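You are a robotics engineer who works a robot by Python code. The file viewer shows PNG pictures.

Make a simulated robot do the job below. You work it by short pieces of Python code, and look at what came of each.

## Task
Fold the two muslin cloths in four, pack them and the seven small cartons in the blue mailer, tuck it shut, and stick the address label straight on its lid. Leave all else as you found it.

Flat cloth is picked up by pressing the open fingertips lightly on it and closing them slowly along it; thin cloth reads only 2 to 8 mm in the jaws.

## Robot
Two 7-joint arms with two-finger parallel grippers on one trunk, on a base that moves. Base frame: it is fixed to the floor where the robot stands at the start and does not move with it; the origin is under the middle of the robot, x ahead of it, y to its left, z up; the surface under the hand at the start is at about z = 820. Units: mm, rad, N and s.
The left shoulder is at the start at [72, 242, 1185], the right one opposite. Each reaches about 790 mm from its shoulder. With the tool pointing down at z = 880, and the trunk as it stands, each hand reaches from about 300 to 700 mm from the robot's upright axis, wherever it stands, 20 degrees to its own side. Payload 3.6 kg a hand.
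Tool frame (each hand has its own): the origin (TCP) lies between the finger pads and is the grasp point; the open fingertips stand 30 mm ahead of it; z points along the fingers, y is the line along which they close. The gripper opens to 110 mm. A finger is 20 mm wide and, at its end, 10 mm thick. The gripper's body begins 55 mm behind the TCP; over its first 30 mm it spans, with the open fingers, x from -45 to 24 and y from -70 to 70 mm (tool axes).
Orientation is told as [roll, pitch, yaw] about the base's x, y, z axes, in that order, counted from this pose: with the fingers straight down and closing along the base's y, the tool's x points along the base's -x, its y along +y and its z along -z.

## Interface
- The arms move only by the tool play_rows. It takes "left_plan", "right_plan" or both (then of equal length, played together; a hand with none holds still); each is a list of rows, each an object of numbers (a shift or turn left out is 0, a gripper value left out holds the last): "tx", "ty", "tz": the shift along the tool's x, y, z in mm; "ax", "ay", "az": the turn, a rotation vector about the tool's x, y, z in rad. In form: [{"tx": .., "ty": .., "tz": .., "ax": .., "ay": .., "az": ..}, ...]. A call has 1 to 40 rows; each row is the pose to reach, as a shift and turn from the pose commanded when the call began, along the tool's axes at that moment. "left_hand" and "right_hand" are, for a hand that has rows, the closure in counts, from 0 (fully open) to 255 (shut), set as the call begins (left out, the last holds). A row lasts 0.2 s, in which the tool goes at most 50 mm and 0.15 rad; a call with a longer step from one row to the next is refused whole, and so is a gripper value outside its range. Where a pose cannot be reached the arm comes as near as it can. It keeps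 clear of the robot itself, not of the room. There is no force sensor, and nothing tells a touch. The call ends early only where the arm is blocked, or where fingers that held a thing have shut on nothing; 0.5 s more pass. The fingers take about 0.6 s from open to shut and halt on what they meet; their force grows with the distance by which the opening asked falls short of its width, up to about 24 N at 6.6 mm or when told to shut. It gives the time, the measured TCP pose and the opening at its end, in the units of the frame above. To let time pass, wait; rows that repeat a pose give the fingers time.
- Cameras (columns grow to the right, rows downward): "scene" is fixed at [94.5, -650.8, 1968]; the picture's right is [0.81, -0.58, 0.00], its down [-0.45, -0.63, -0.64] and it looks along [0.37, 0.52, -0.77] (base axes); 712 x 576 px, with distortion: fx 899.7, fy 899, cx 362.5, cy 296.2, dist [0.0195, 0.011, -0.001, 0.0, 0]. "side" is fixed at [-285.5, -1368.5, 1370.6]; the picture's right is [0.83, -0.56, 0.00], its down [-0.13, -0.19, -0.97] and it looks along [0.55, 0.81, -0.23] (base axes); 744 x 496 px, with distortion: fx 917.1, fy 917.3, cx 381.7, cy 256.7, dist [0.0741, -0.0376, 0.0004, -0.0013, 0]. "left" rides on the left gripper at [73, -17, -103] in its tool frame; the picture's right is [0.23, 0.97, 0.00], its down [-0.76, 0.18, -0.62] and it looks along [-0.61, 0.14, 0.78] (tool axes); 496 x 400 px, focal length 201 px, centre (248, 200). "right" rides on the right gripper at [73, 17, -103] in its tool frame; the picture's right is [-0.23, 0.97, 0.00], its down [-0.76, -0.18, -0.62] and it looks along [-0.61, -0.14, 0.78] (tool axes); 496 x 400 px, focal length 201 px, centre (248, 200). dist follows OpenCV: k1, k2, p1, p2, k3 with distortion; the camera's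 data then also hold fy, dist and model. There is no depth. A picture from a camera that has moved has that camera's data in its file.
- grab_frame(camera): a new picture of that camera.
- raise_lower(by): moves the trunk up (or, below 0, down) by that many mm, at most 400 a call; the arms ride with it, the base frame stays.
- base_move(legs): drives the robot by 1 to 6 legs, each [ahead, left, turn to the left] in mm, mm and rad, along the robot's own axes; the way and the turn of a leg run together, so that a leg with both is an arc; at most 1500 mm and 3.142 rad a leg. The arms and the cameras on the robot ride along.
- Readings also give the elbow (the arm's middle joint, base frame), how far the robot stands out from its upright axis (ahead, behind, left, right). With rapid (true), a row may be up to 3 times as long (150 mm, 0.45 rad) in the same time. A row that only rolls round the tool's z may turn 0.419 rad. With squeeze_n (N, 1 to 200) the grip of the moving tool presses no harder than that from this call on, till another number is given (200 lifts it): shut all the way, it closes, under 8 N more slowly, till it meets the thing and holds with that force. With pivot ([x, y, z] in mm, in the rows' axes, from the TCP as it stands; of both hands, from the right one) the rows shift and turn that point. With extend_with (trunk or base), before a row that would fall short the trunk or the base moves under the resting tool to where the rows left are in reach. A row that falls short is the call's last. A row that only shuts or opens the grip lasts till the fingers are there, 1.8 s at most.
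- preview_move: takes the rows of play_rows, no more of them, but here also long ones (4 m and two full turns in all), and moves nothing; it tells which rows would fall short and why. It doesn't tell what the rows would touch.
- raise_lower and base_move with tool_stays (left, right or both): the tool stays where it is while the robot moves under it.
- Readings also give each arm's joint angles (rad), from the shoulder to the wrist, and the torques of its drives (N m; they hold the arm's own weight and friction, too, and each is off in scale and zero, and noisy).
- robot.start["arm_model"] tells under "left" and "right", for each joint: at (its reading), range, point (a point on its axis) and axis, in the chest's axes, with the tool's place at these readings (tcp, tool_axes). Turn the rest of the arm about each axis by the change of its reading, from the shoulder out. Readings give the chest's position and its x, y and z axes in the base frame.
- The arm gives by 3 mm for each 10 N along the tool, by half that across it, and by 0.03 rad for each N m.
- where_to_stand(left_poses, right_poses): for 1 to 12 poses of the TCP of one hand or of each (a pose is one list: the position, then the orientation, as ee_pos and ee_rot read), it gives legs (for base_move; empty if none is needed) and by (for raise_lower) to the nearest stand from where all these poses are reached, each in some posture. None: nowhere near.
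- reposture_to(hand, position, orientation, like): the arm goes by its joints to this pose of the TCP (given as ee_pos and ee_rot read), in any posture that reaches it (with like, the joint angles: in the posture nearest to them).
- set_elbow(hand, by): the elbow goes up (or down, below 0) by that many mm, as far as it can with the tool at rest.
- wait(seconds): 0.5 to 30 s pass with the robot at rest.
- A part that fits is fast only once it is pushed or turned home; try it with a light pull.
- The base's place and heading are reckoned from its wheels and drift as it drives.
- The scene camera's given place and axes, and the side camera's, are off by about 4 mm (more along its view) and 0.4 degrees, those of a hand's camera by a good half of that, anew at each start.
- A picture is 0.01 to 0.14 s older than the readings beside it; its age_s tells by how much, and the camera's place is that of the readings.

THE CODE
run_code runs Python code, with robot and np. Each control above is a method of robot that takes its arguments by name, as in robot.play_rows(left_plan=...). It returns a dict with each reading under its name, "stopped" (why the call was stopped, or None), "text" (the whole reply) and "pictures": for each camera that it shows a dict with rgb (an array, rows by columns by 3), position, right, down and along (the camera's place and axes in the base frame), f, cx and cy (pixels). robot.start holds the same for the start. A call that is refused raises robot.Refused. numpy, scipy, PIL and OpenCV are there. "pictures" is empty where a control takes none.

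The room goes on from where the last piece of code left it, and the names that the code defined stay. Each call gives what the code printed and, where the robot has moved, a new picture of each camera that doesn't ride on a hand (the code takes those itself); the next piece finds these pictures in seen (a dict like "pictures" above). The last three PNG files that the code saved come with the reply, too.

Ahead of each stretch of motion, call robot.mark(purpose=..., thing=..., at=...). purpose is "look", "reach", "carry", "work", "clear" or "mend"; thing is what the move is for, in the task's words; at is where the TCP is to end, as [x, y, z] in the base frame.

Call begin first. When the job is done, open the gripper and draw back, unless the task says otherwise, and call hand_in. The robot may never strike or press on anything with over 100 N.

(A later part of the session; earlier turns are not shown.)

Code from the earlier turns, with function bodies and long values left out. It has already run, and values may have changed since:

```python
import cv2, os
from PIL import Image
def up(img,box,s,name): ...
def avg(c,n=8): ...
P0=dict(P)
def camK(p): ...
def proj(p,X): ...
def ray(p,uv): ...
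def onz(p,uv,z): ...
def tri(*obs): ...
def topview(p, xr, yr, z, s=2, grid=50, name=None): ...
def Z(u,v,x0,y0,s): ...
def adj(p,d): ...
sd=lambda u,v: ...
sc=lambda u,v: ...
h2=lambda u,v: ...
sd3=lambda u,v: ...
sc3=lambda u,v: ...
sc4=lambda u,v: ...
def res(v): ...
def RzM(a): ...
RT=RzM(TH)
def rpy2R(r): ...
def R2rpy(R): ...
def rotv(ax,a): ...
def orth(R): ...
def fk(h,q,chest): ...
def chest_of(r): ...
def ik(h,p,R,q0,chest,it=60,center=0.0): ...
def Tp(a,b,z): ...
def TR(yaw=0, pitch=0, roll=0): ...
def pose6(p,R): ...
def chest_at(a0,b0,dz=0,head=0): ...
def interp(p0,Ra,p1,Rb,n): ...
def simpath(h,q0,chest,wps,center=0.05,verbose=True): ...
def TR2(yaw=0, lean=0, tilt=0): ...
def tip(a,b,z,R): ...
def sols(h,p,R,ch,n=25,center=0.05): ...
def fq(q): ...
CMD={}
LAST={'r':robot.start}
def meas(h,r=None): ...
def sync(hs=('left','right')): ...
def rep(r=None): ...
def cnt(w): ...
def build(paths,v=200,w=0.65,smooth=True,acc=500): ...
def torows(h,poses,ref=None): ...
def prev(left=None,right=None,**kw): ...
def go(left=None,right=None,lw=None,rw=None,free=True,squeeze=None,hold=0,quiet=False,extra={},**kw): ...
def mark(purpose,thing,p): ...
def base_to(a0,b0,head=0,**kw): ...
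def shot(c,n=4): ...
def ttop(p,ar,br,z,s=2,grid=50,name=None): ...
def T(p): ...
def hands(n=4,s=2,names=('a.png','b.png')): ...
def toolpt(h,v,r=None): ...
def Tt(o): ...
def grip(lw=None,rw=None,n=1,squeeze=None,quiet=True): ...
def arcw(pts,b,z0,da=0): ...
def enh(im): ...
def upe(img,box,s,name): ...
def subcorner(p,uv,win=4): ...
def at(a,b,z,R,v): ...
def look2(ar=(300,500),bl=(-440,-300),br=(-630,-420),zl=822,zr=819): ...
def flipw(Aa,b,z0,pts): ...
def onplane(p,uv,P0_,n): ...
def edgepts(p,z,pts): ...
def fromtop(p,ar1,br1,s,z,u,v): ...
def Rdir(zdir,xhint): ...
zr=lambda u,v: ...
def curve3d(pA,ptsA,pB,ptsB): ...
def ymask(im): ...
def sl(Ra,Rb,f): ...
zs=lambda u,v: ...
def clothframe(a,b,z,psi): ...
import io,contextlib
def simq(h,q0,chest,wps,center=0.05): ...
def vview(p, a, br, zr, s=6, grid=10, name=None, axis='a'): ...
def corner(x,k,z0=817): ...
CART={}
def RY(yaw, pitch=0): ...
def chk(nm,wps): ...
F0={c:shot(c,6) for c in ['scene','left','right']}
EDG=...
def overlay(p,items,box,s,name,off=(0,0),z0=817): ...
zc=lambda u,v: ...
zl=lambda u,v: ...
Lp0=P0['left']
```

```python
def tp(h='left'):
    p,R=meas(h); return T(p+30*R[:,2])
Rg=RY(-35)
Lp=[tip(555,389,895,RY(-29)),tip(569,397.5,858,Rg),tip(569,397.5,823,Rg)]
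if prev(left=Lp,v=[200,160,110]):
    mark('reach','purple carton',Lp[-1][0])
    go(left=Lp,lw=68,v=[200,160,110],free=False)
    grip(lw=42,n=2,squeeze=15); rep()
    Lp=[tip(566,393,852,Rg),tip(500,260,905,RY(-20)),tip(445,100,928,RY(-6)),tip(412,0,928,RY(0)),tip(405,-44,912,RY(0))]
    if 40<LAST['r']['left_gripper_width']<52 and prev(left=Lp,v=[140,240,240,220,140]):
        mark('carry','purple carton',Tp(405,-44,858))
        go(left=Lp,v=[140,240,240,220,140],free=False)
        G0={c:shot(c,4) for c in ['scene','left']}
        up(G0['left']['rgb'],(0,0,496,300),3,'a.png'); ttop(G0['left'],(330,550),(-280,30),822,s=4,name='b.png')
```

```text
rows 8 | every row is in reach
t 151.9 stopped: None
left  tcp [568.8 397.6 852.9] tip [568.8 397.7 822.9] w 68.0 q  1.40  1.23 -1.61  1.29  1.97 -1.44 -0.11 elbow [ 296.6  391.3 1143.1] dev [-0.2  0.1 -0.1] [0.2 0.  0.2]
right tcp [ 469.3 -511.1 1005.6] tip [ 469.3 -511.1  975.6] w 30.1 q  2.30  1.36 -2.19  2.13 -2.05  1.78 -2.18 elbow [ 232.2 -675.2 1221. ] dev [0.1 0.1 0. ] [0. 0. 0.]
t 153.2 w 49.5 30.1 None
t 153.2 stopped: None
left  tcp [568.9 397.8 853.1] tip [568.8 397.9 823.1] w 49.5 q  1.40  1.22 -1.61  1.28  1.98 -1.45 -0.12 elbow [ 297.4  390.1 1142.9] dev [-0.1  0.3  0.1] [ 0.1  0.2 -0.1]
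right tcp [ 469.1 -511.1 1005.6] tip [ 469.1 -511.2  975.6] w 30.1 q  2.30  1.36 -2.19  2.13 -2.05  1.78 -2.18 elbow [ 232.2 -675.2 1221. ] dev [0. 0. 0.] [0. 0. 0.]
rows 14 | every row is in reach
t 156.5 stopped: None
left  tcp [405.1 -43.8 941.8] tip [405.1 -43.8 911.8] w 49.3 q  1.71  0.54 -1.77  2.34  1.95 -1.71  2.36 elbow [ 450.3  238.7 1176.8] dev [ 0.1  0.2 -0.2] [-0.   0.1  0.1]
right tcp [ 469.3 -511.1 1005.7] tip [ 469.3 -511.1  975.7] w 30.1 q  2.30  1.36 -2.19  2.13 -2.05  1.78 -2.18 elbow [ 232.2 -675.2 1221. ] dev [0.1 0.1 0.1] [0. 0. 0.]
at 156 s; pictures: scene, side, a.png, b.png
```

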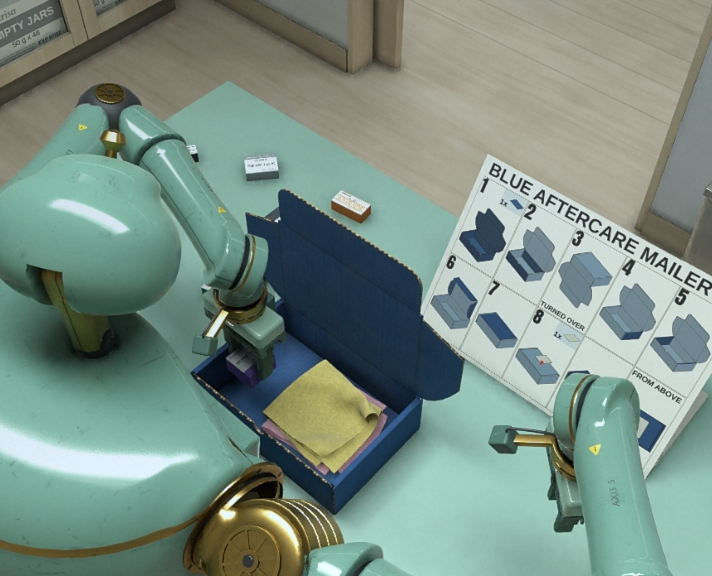

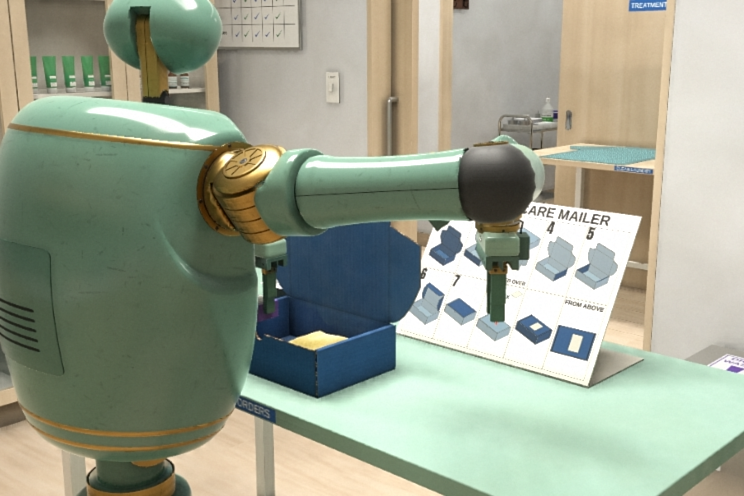

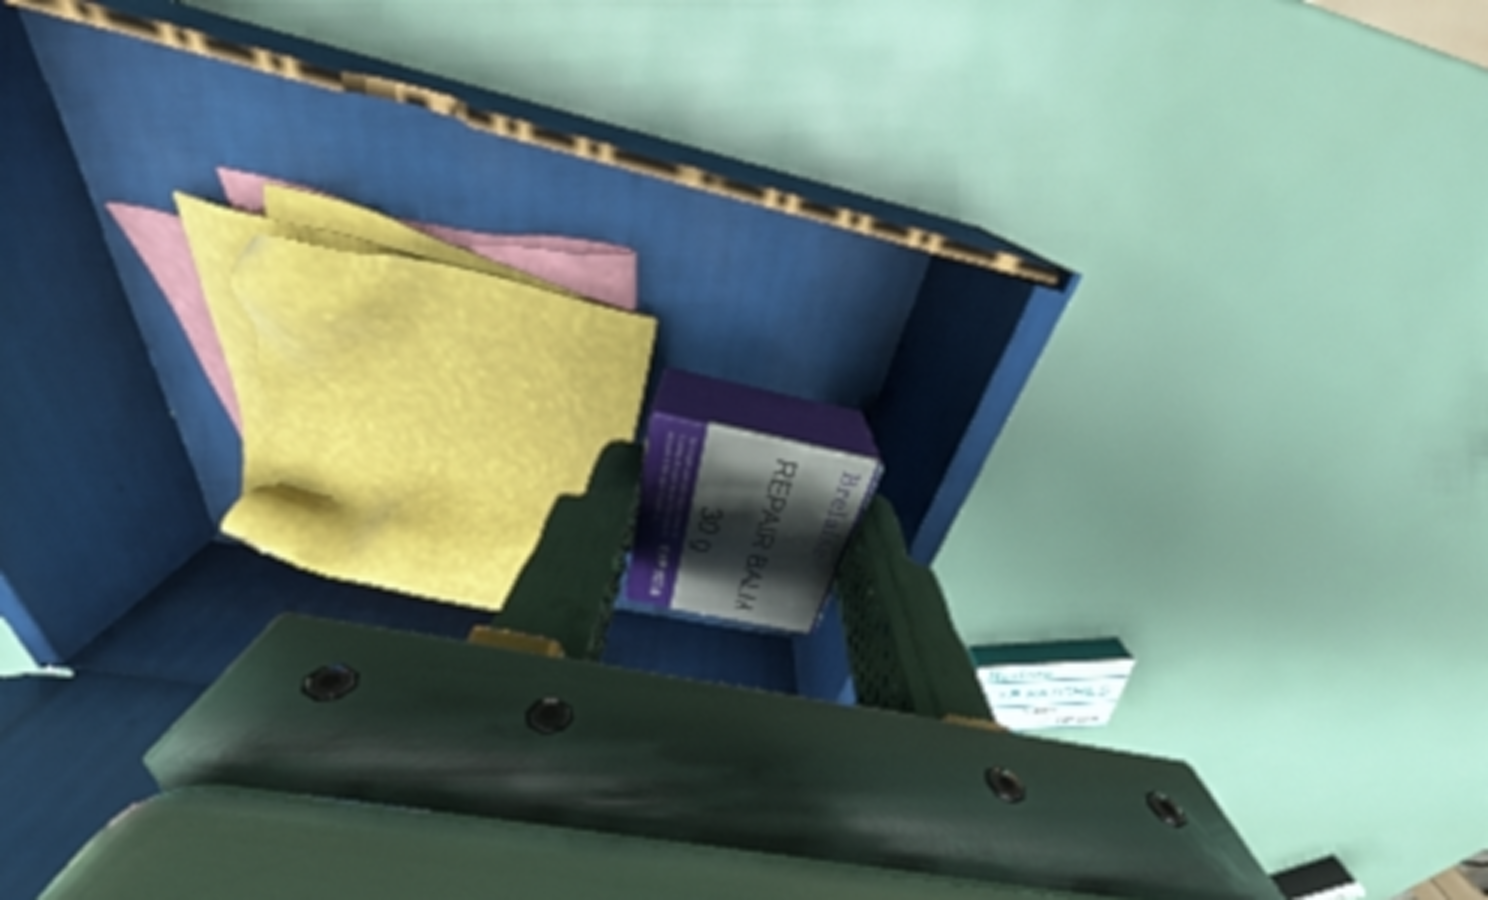

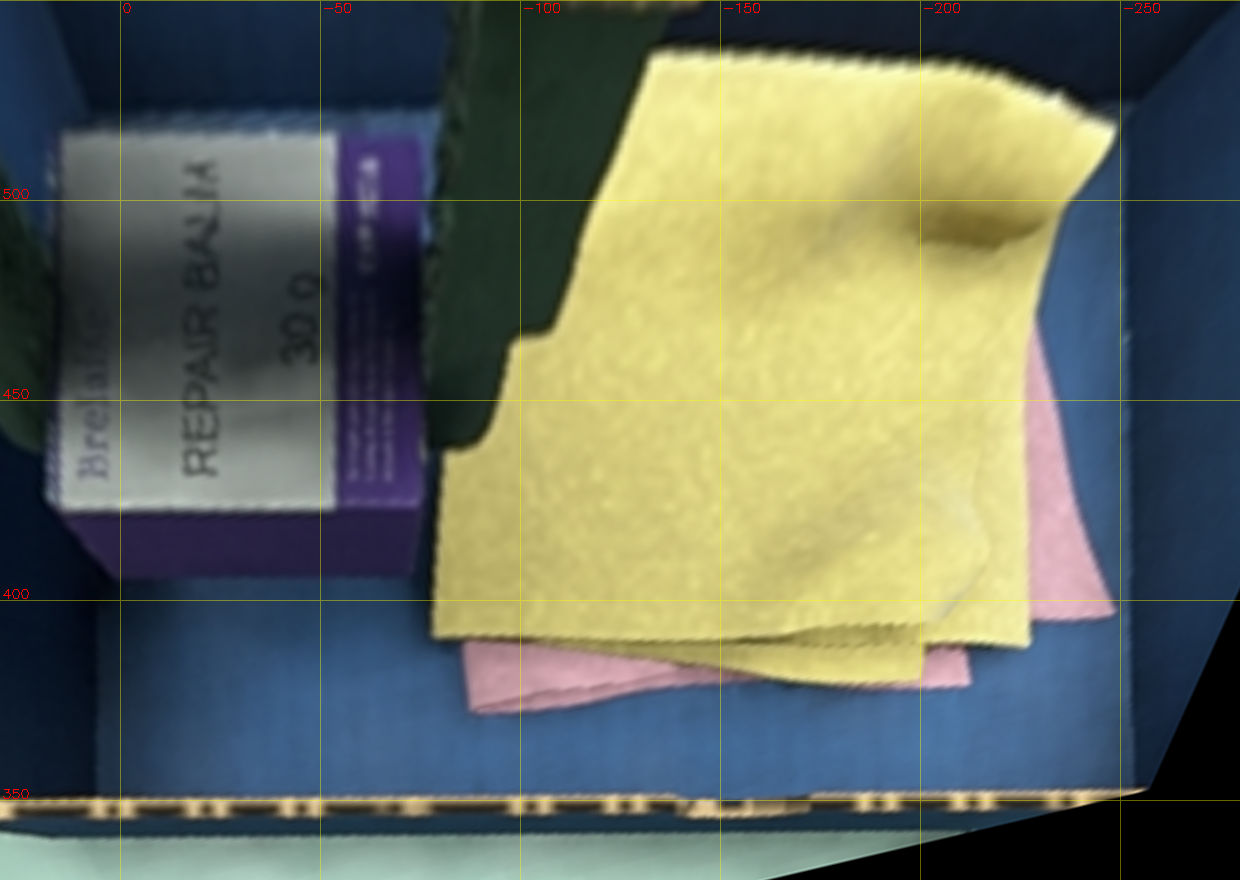

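```python
Lp=[tip(403,-40.5,880,RY(0)),tip(403,-40.5,826.5,RY(0))]
go(left=Lp,v=[130,90],free=False)
```

```text
t 157.9 stopped: None
left  tcp [403.3 -40.5 860.1] tip [403.3 -40.7 830.1] w 49.5 q  1.49  0.54 -1.87  2.25  1.65 -1.65  2.29 elbow [ 441.4  240.7 1115. ] dev [0.3 0.  3.6] [-0.4  0.1  0.1]
right tcp [ 468.6 -511.2 1005.7] tip [ 468.6 -511.3  975.7] w 30.1 q  2.30  1.36 -2.19  2.13 -2.05  1.78 -2.18 elbow [ 232.2 -675.2 1221. ] dev [-0.5 -0.1  0.1] [0. 0. 0.]
at 158 s; pictures: scene, side
```

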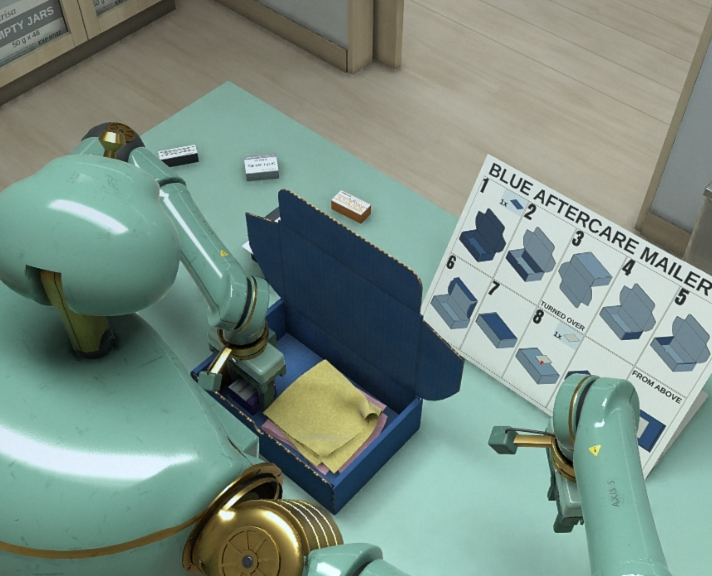

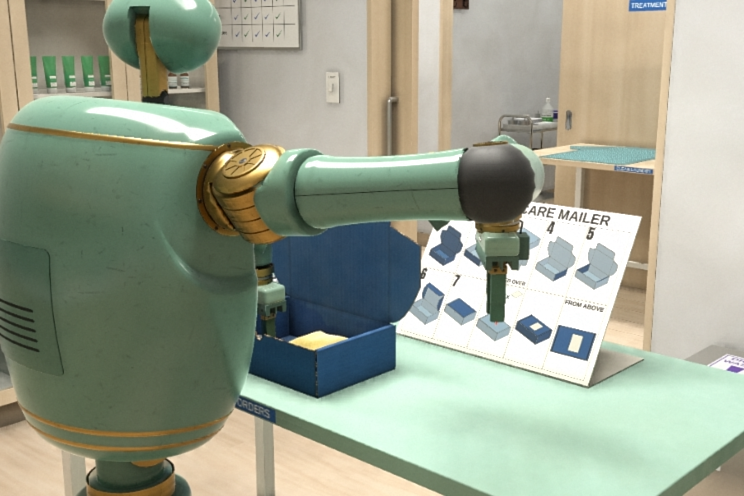

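```python
def setcmd_meas(h='left'):
    sync([h])
def release(w):
    # open without moving: the aim is first put where the hand stands
    sync(['left']); grip(lw=w,n=1)
def run(path,v,purpose,thing,lw=None,end=None,free=False,quiet=True):
    B=build({'left':path},v=v); 
    with contextlib.redirect_stdout(io.StringIO()) as f: ok=prev(left=path,v=v)
    if not ok: print(f.getvalue()); raise RuntimeError('not in reach')
    if purpose: mark(purpose,thing,path[-1][0])
    go(left=path,v=v,lw=lw,free=False,quiet=True)
    p,R=meas('left'); r=LAST['r']
    print(thing,purpose,'t',r['clock'],'tip',tp(),'dev',RT.T@(p-CMD['left'][0]),'w',r['left_gripper_width'],'elbow',T(np.array(r['left_elbow'])),'q',fq(r['left_joint angles']))
mark('clear','purple carton',Tp(405,-38,950))
release(56)
Rg=RY(-10,-6)
run([tip(403,-40.5,900,RY(0)),tip(408,-5,925,RY(0)),tip(420,150,915,RY(-4,-2)),tip(370,400,885,RY(-9,-5)),tip(337.6,474.8,858,Rg),tip(337.6,474.8,824.5,Rg)],[170,200,245,245,190,100],'reach','green soap carton')
grip(lw=38,n=2,squeeze=15)
if 40<LAST['r']['left_gripper_width']<48:
    Rq=RY(0,-6)
    run([tip(342,470,850,Rg),tip(420,270,900,RY(-6,-6)),tip(454,90,928,RY(-2,-6)),tip(462,0,928,Rq),tip(463,-38,900,Rq),tip(463,-38,860,Rq),tip(463,-38,830,Rq)],[140,245,245,220,140,130,80],'carry','green soap carton')
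    G1={c:shot(c,3) for c in ['left']}
    up(G1['left']['rgb'],(0,0,496,300),3,'a.png')
```

```text
t 158.5 w 56.3 30.1 None
green soap carton reach t 162.4 tip [337.7 475.3 824.4] dev [ 0.2  0.4 -0.1] w 56.3 elbow [  63.8  406.1 1168. ] q  1.76  2.00 -2.06  1.78  1.82 -1.22 -0.03
t 163.3 w 44.4 30.1 None
green soap carton carry t 167.3 tip [463.1 -37.8 828.1] dev [-0.  -0.  -1.9] w 44.4 elbow [ 444.2  239.2 1124.9] q  1.53  0.54 -1.87  2.14  1.59 -1.62  2.20
at 167 s; pictures: scene, side, a.png
```

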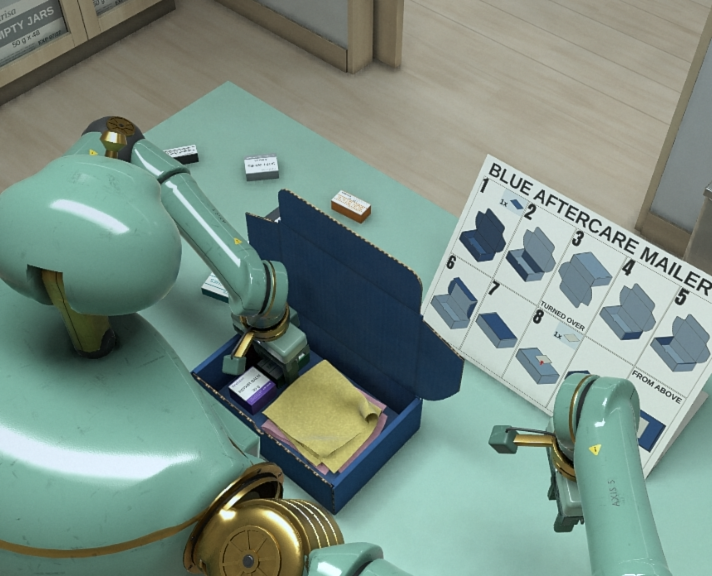

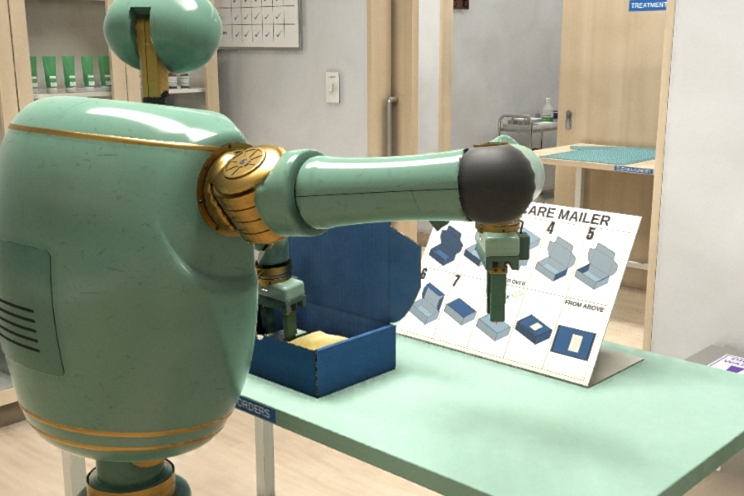

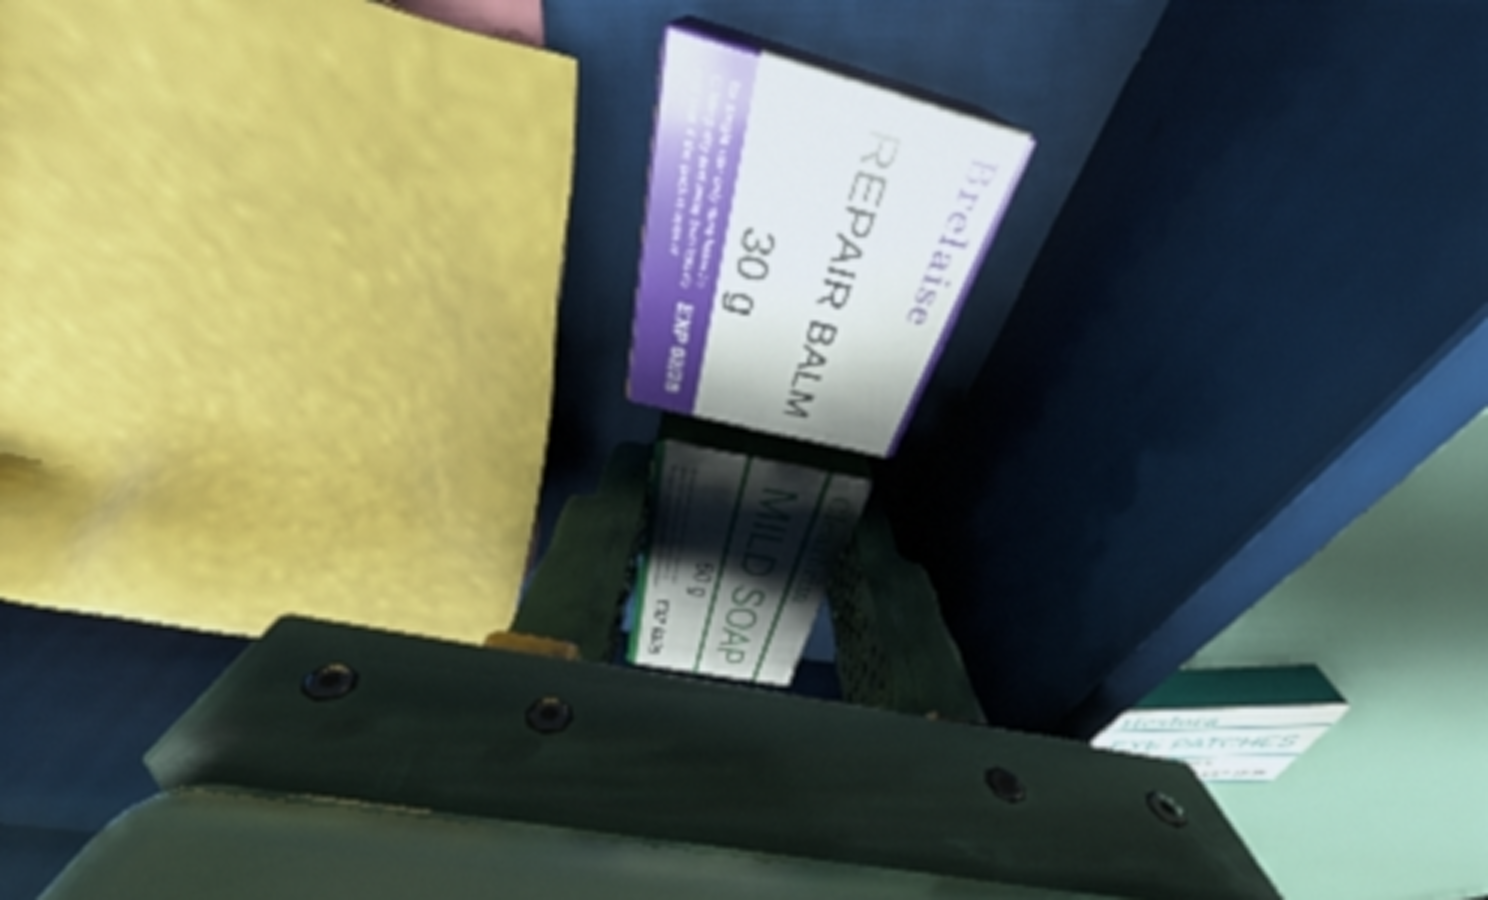

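```python
mark('clear','green soap carton',Tp(462,-38,950))
release(51)
Rq=RY(0,-6); Rg=RY(-72.3,-6)
run([tip(462,-38,895,Rq),tip(461,0,922,Rq),tip(462,70,925,RY(-4,-6))],[160,200,200],None,'green soap carton')
run([tip(474,135,920,RY(-22,-6)),tip(503,163,895,RY(-58,-6)),tip(528.3,147.4,858,Rg),tip(528.3,147.4,822.5,Rg)],[200,200,160,100],'reach','teal carton',lw=64)
G2={c:shot(c,3) for c in ['left']}
up(G2['left']['rgb'],(0,0,496,300),3,'a.png');
```

```text
t 167.8 w 50.4 30.1 None
green soap carton None t 169.6 tip [462.3  69.9 923.2] dev [ 0.3  0.1 -1.8] w 50.4 elbow [ 366.   349.5 1183. ] q  1.74  0.99 -1.76  2.37  1.86 -1.70  1.87
teal carton reach t 172.5 tip [528.3 147.2 821.7] dev [ 0.1 -0.3 -0.8] w 63.6 elbow [ 334.6  368.1 1133. ] q  1.42  1.08 -1.69  1.93  1.74 -1.39  0.04
at 172 s; pictures: scene, side, a.png
```

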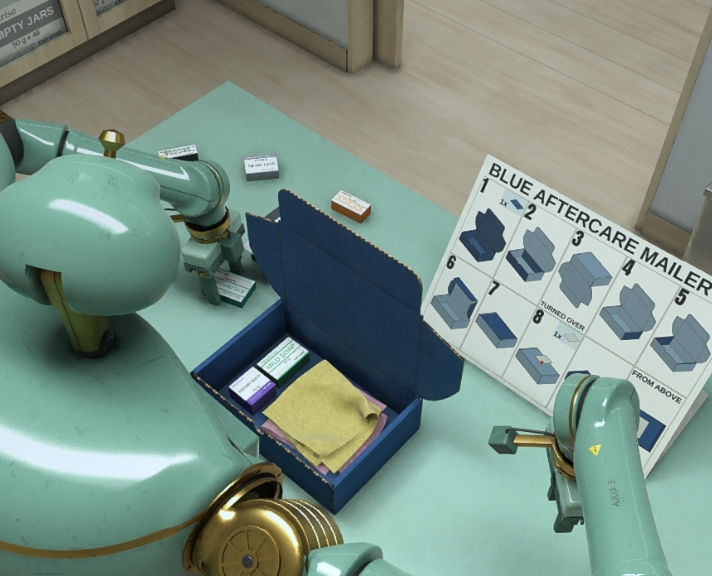

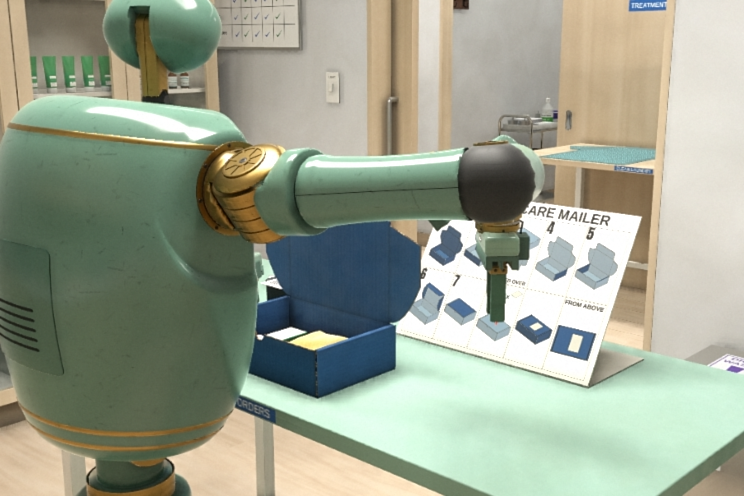

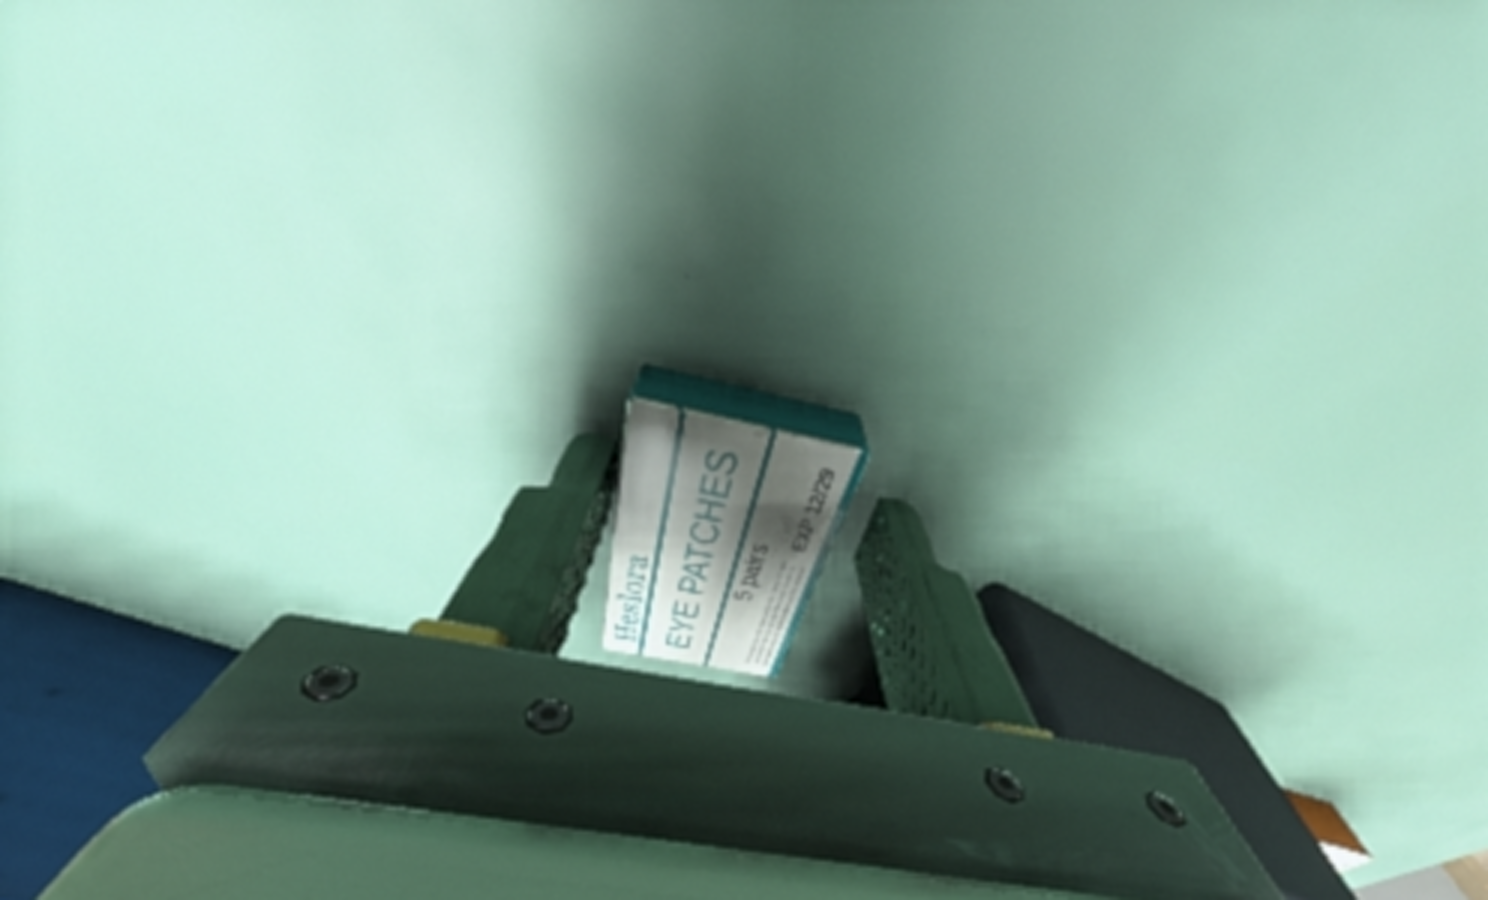

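```python
grip(lw=43,n=2,squeeze=15); sync(['left'])
if 45<LAST['r']['left_gripper_width']<53:
    run([tip(522,150,846,Rg),tip(497,158,892,RY(-56,-6)),tip(470,130,922,RY(-22,-6)),tip(460,60,926,RY(-3,-6)),tip(461,-5,925,Rq),tip(462,-40.5,900,Rq),tip(462,-40.5,875,Rq),tip(462,-40.5,852,Rq)],[130,180,200,220,200,140,110,70],'carry','teal carton')
    G3={c:shot(c,3) for c in ['left']}
    up(G3['left']['rgb'],(0,0,496,300),3,'a.png')
```

```text
t 173.6 w 49.3 30.1 None
teal carton carry t 177.6 tip [461.9 -40.5 851.8] dev [-0.3  0.1 -0.2] w 49.3 elbow [ 446.  242. 1139.] q  1.58  0.55 -1.84  2.17  1.65 -1.64  2.21
at 178 s; pictures: scene, side, a.png
```

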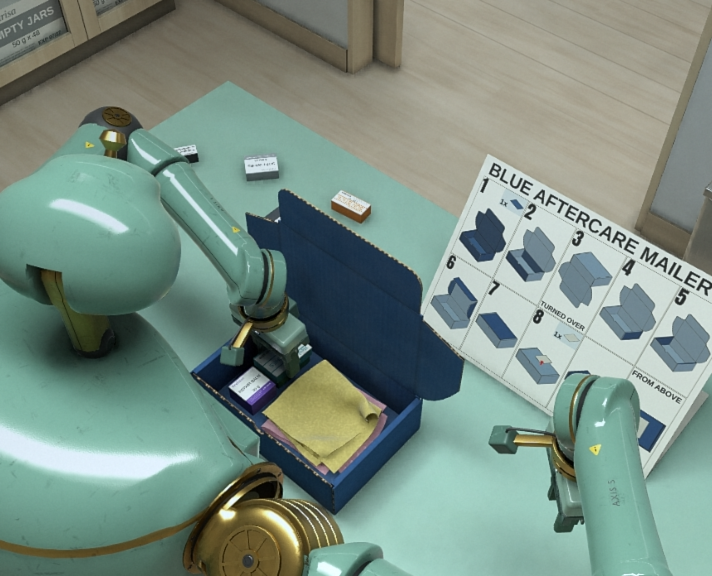

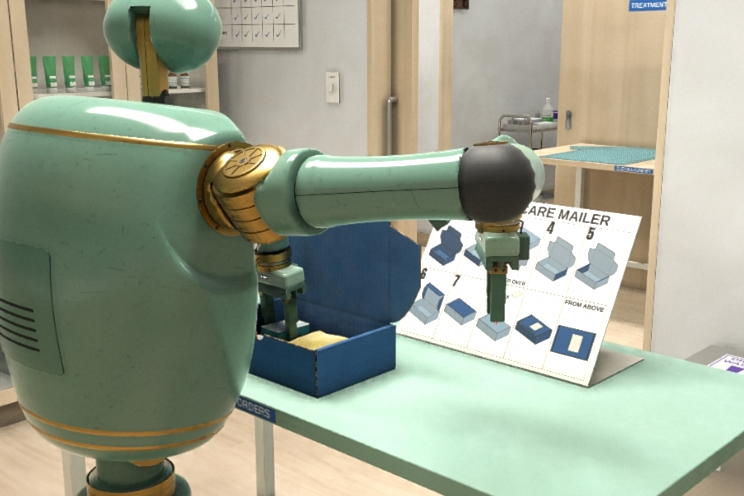

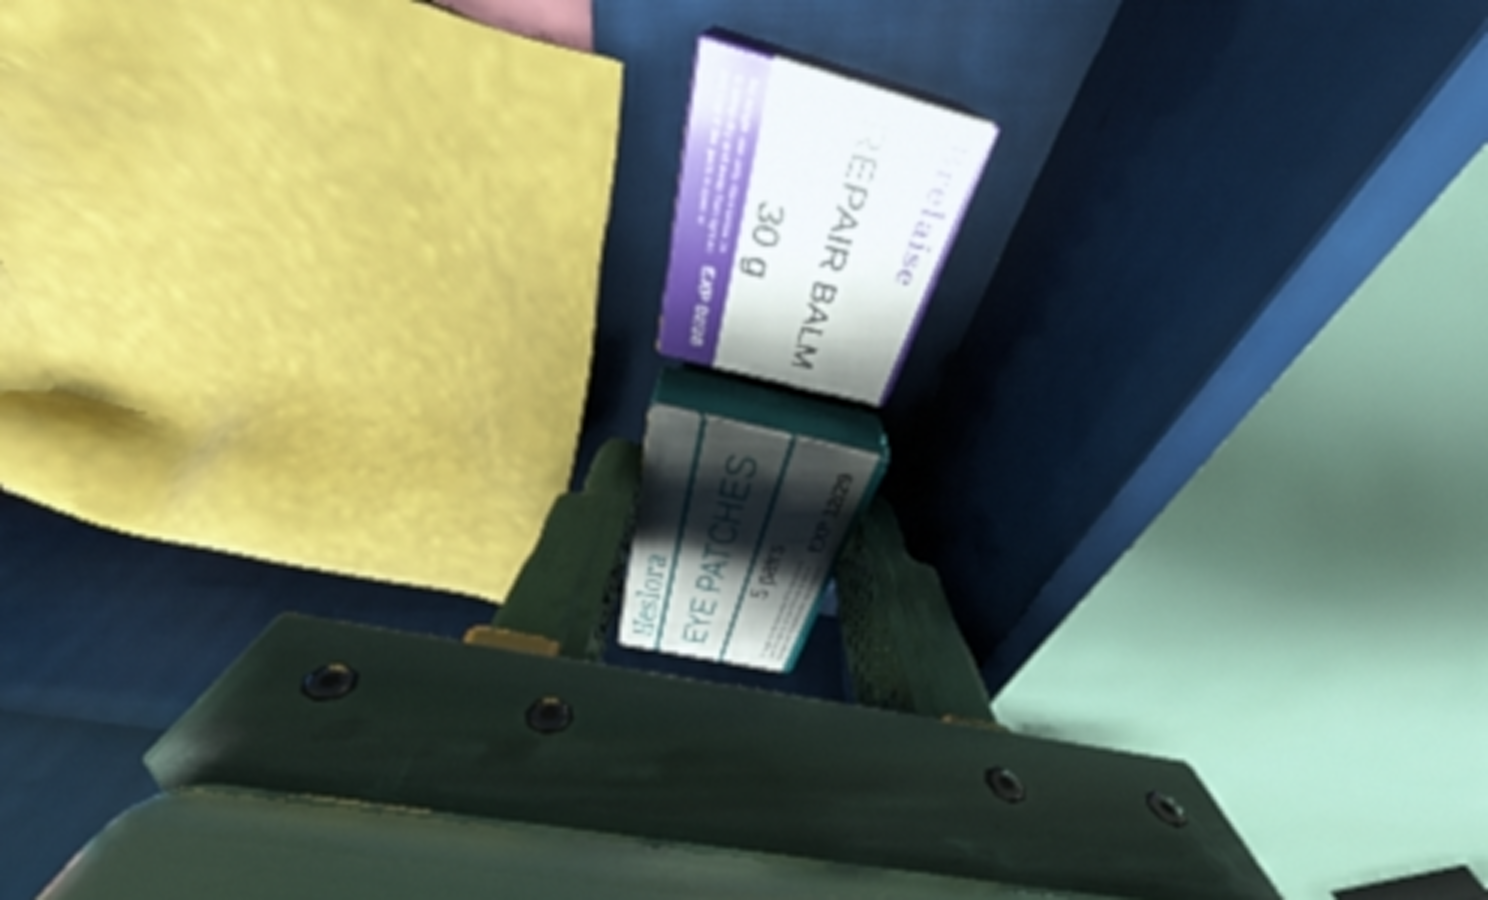

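```python
Rg=RY(-12.5,5); Rq2=RY(0,5)
pathA=[tip(462,-40.5,897,Rq),tip(459,0,922,RY(0,-4)),tip(450,90,920,RY(-3,0)),tip(400,225,885,RY(-10,4)),tip(346,264,853,Rg),tip(338,266,823.5,Rg)]
print(prev(left=pathA))
mark('clear','teal carton',Tp(459,0,950))
release(56)
run(pathA,[160,200,240,240,170,100],'reach','red lip balm carton')
G4={c:shot(c,3) for c in ['left']}
overlay(G4['left'],[CART['red']],(100,40,400,260),4,'a.png',off=(2,2));
```

```text
rows 13 | every row is in reach
True
t 178.2 w 56.1 30.1 None
red lip balm carton reach t 181.2 tip [335.9 266.  823.1] dev [-2.1 -0.1 -0.4] w 56.1 elbow [ 157.   422.6 1179.9] q  1.43  1.70 -1.92  2.37  1.57 -1.41  0.96
at 181 s; pictures: scene, side, a.png
```

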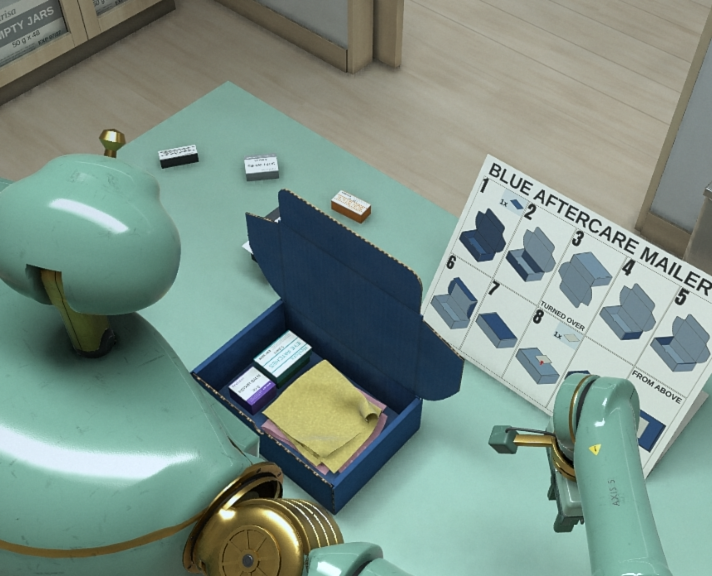

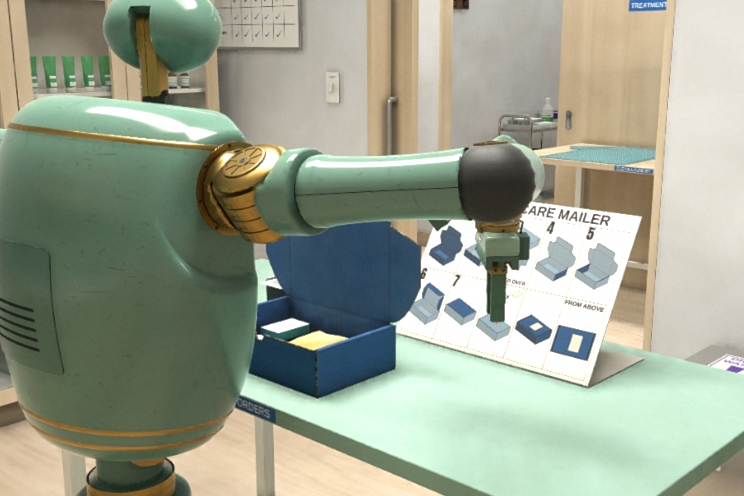

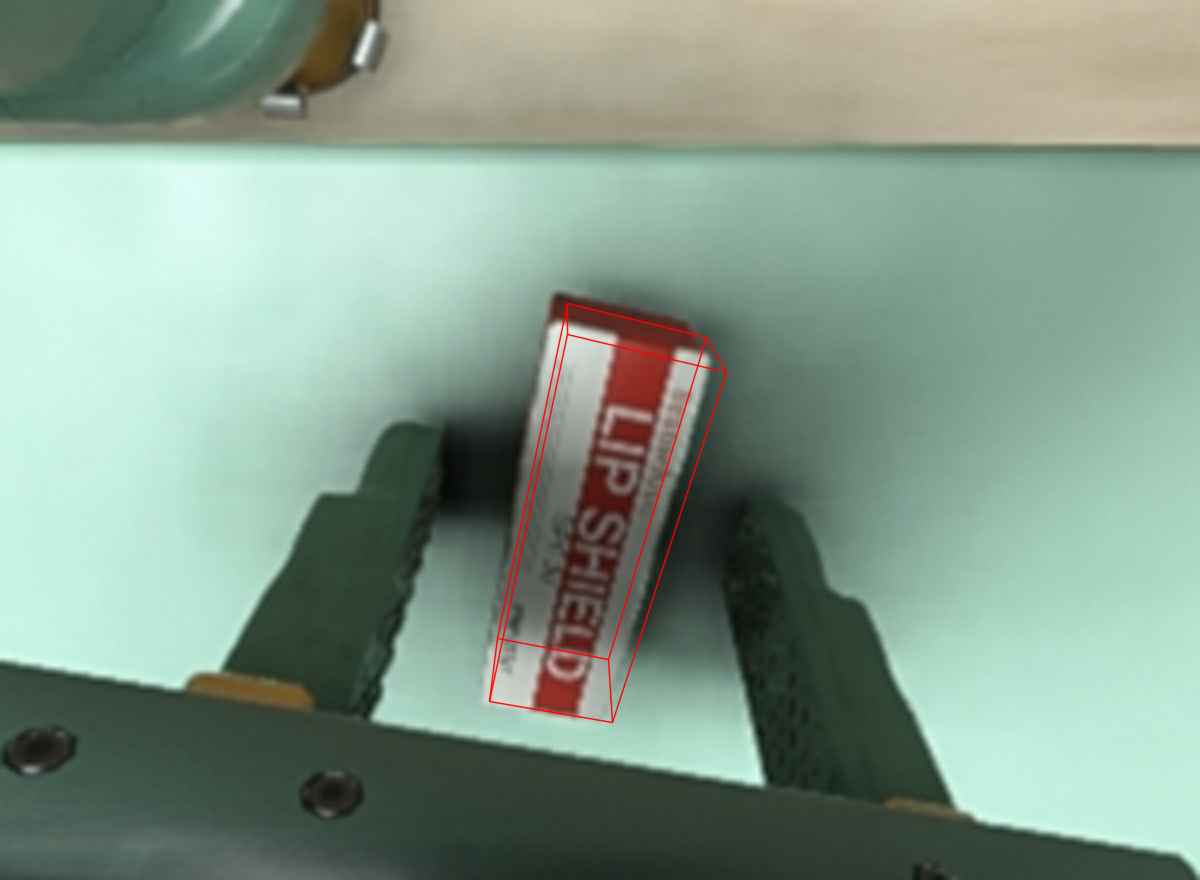

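```python
grip(lw=18,n=3,squeeze=15); sync(['left'])
if 21<LAST['r']['left_gripper_width']<28:
    run([tip(345,264,848,Rg),tip(405,215,895,RY(-9,4)),tip(440,80,926,RY(-2,3)),tip(436,-20,926,RY(0,4)),tip(430,-150,900,Rq2),tip(429,-196,868,Rq2),tip(429,-197,843,Rq2)],[130,220,245,245,220,140,70],'carry','red lip balm carton')
    G5={c:shot(c,3) for c in ['left']}
    up(G5['left']['rgb'],(0,0,496,300),3,'a.png')
```

```text
t 183.2 w 23.3 30.1 None
red lip balm carton carry t 186.8 tip [ 427.2 -198.3  843.5] dev [-1.7 -1.4  0.5] w 23.3 elbow [ 472.5   81.8 1129.9] q  1.56  0.02 -1.81  1.73  1.94 -1.60  2.22
at 187 s; pictures: scene, side, a.png
```

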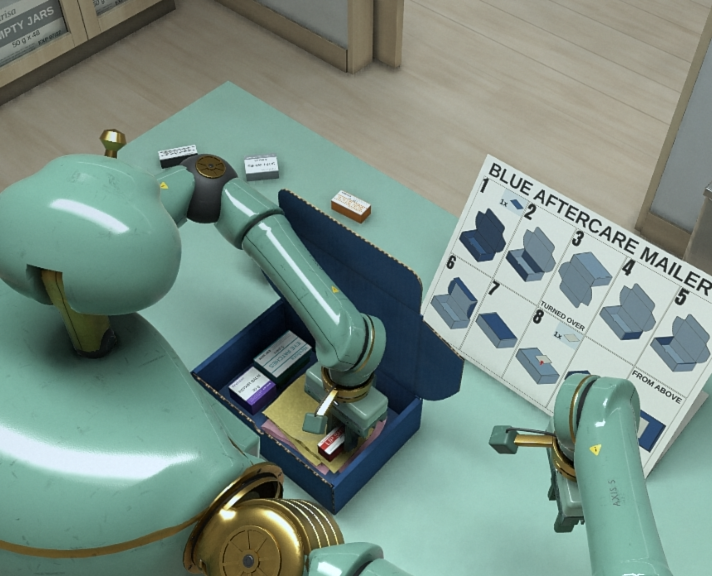

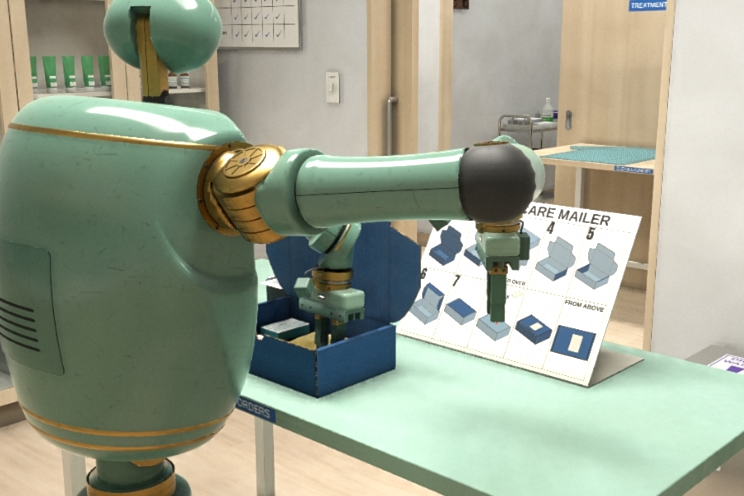

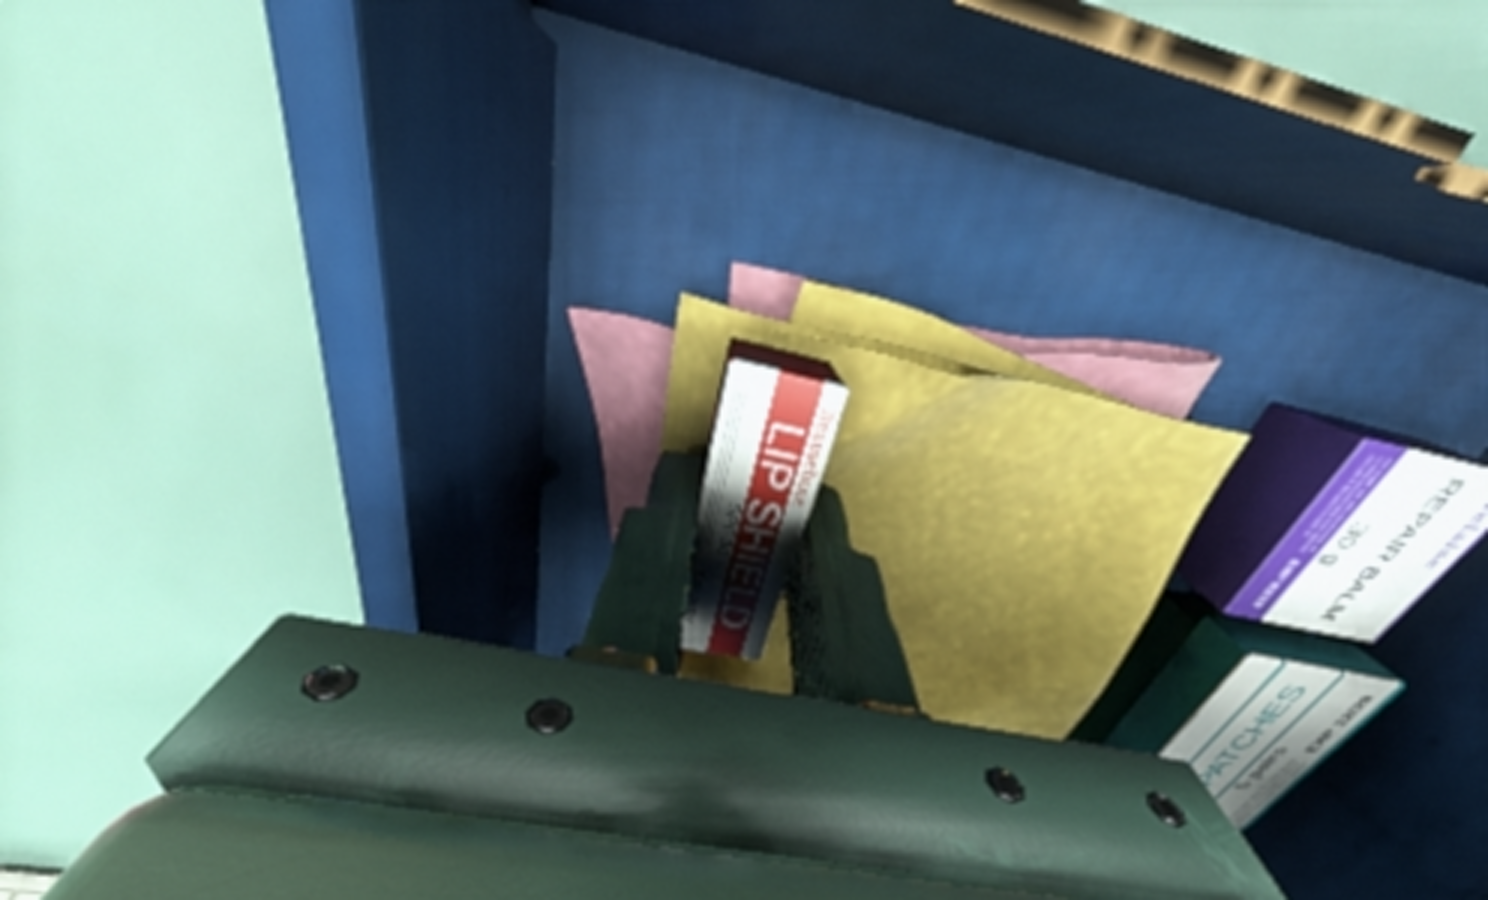

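```python
Rg=RY(50.2,-20)
pathA=[tip(429,-196,880,Rq2),tip(432,-130,915,RY(0,2)),tip(440,-10,925,RY(0,0))]
pathB=[tip(455,110,925,RY(3,-2)),tip(560,235,920,RY(20,-9)),tip(715,285,890,RY(44,-17)),tip(761,296,856,Rg),tip(770,306,824.5,Rg)]
print(prev(left=pathA+pathB))
```

```text
rows 22 | every row is in reach
True
at 187 s; pictures: scene, side
```

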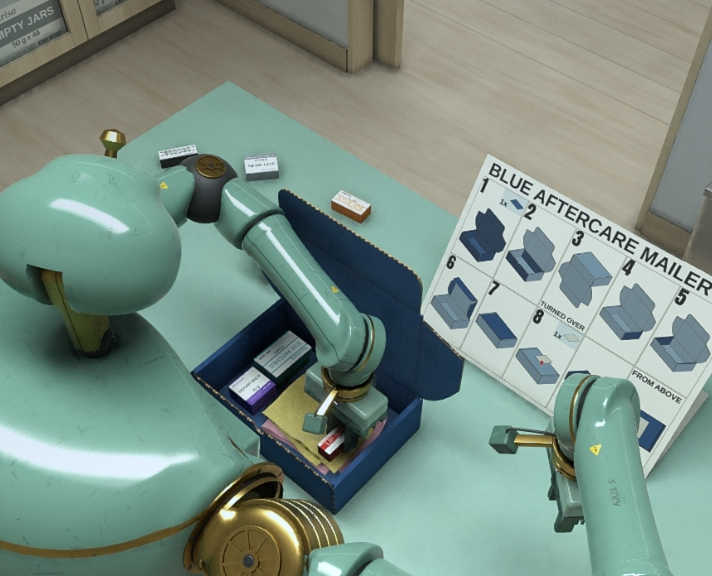

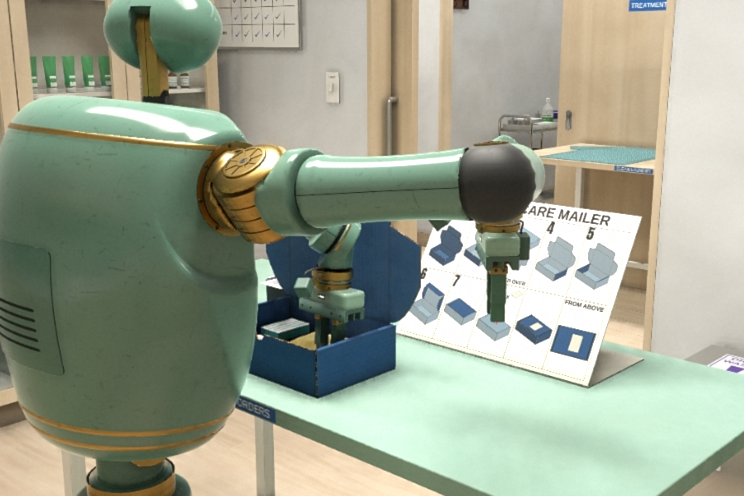

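```python
mark('clear','red lip balm carton',Tp(429,-190,915))
grip(lw=32,n=1)
run([tip(429,-195,884,Rq2)],[150],None,'red')
run(pathA[1:]+pathB[:-1]+[tip(770,306,824,Rg)],[220,245,245,245,245,170,100],'reach','grey carton',lw=78)
G6={c:shot(c,3) for c in ['left']}
overlay(G6['left'],CART.values(),(0,0,496,280),3,'a.png',off=(2,2));
```

```text
t 187.5 w 32.3 30.1 None
red None t 188.5 tip [ 427.2 -195.8  884.2] dev [-1.8 -0.9  0.2] w 32.3 elbow [ 475.9   87.2 1156.8] q  1.64  0.04 -1.76  1.78  2.04 -1.65  2.26
grey carton reach t 192.6 tip [770.2 304.2 823.1] dev [ 0.3 -1.7 -0.9] w 77.7 elbow [ 444.   230.  1112.2] q  1.46  0.51 -1.64  0.53  1.67 -1.28  1.40
at 193 s; pictures: scene, side, a.png
```

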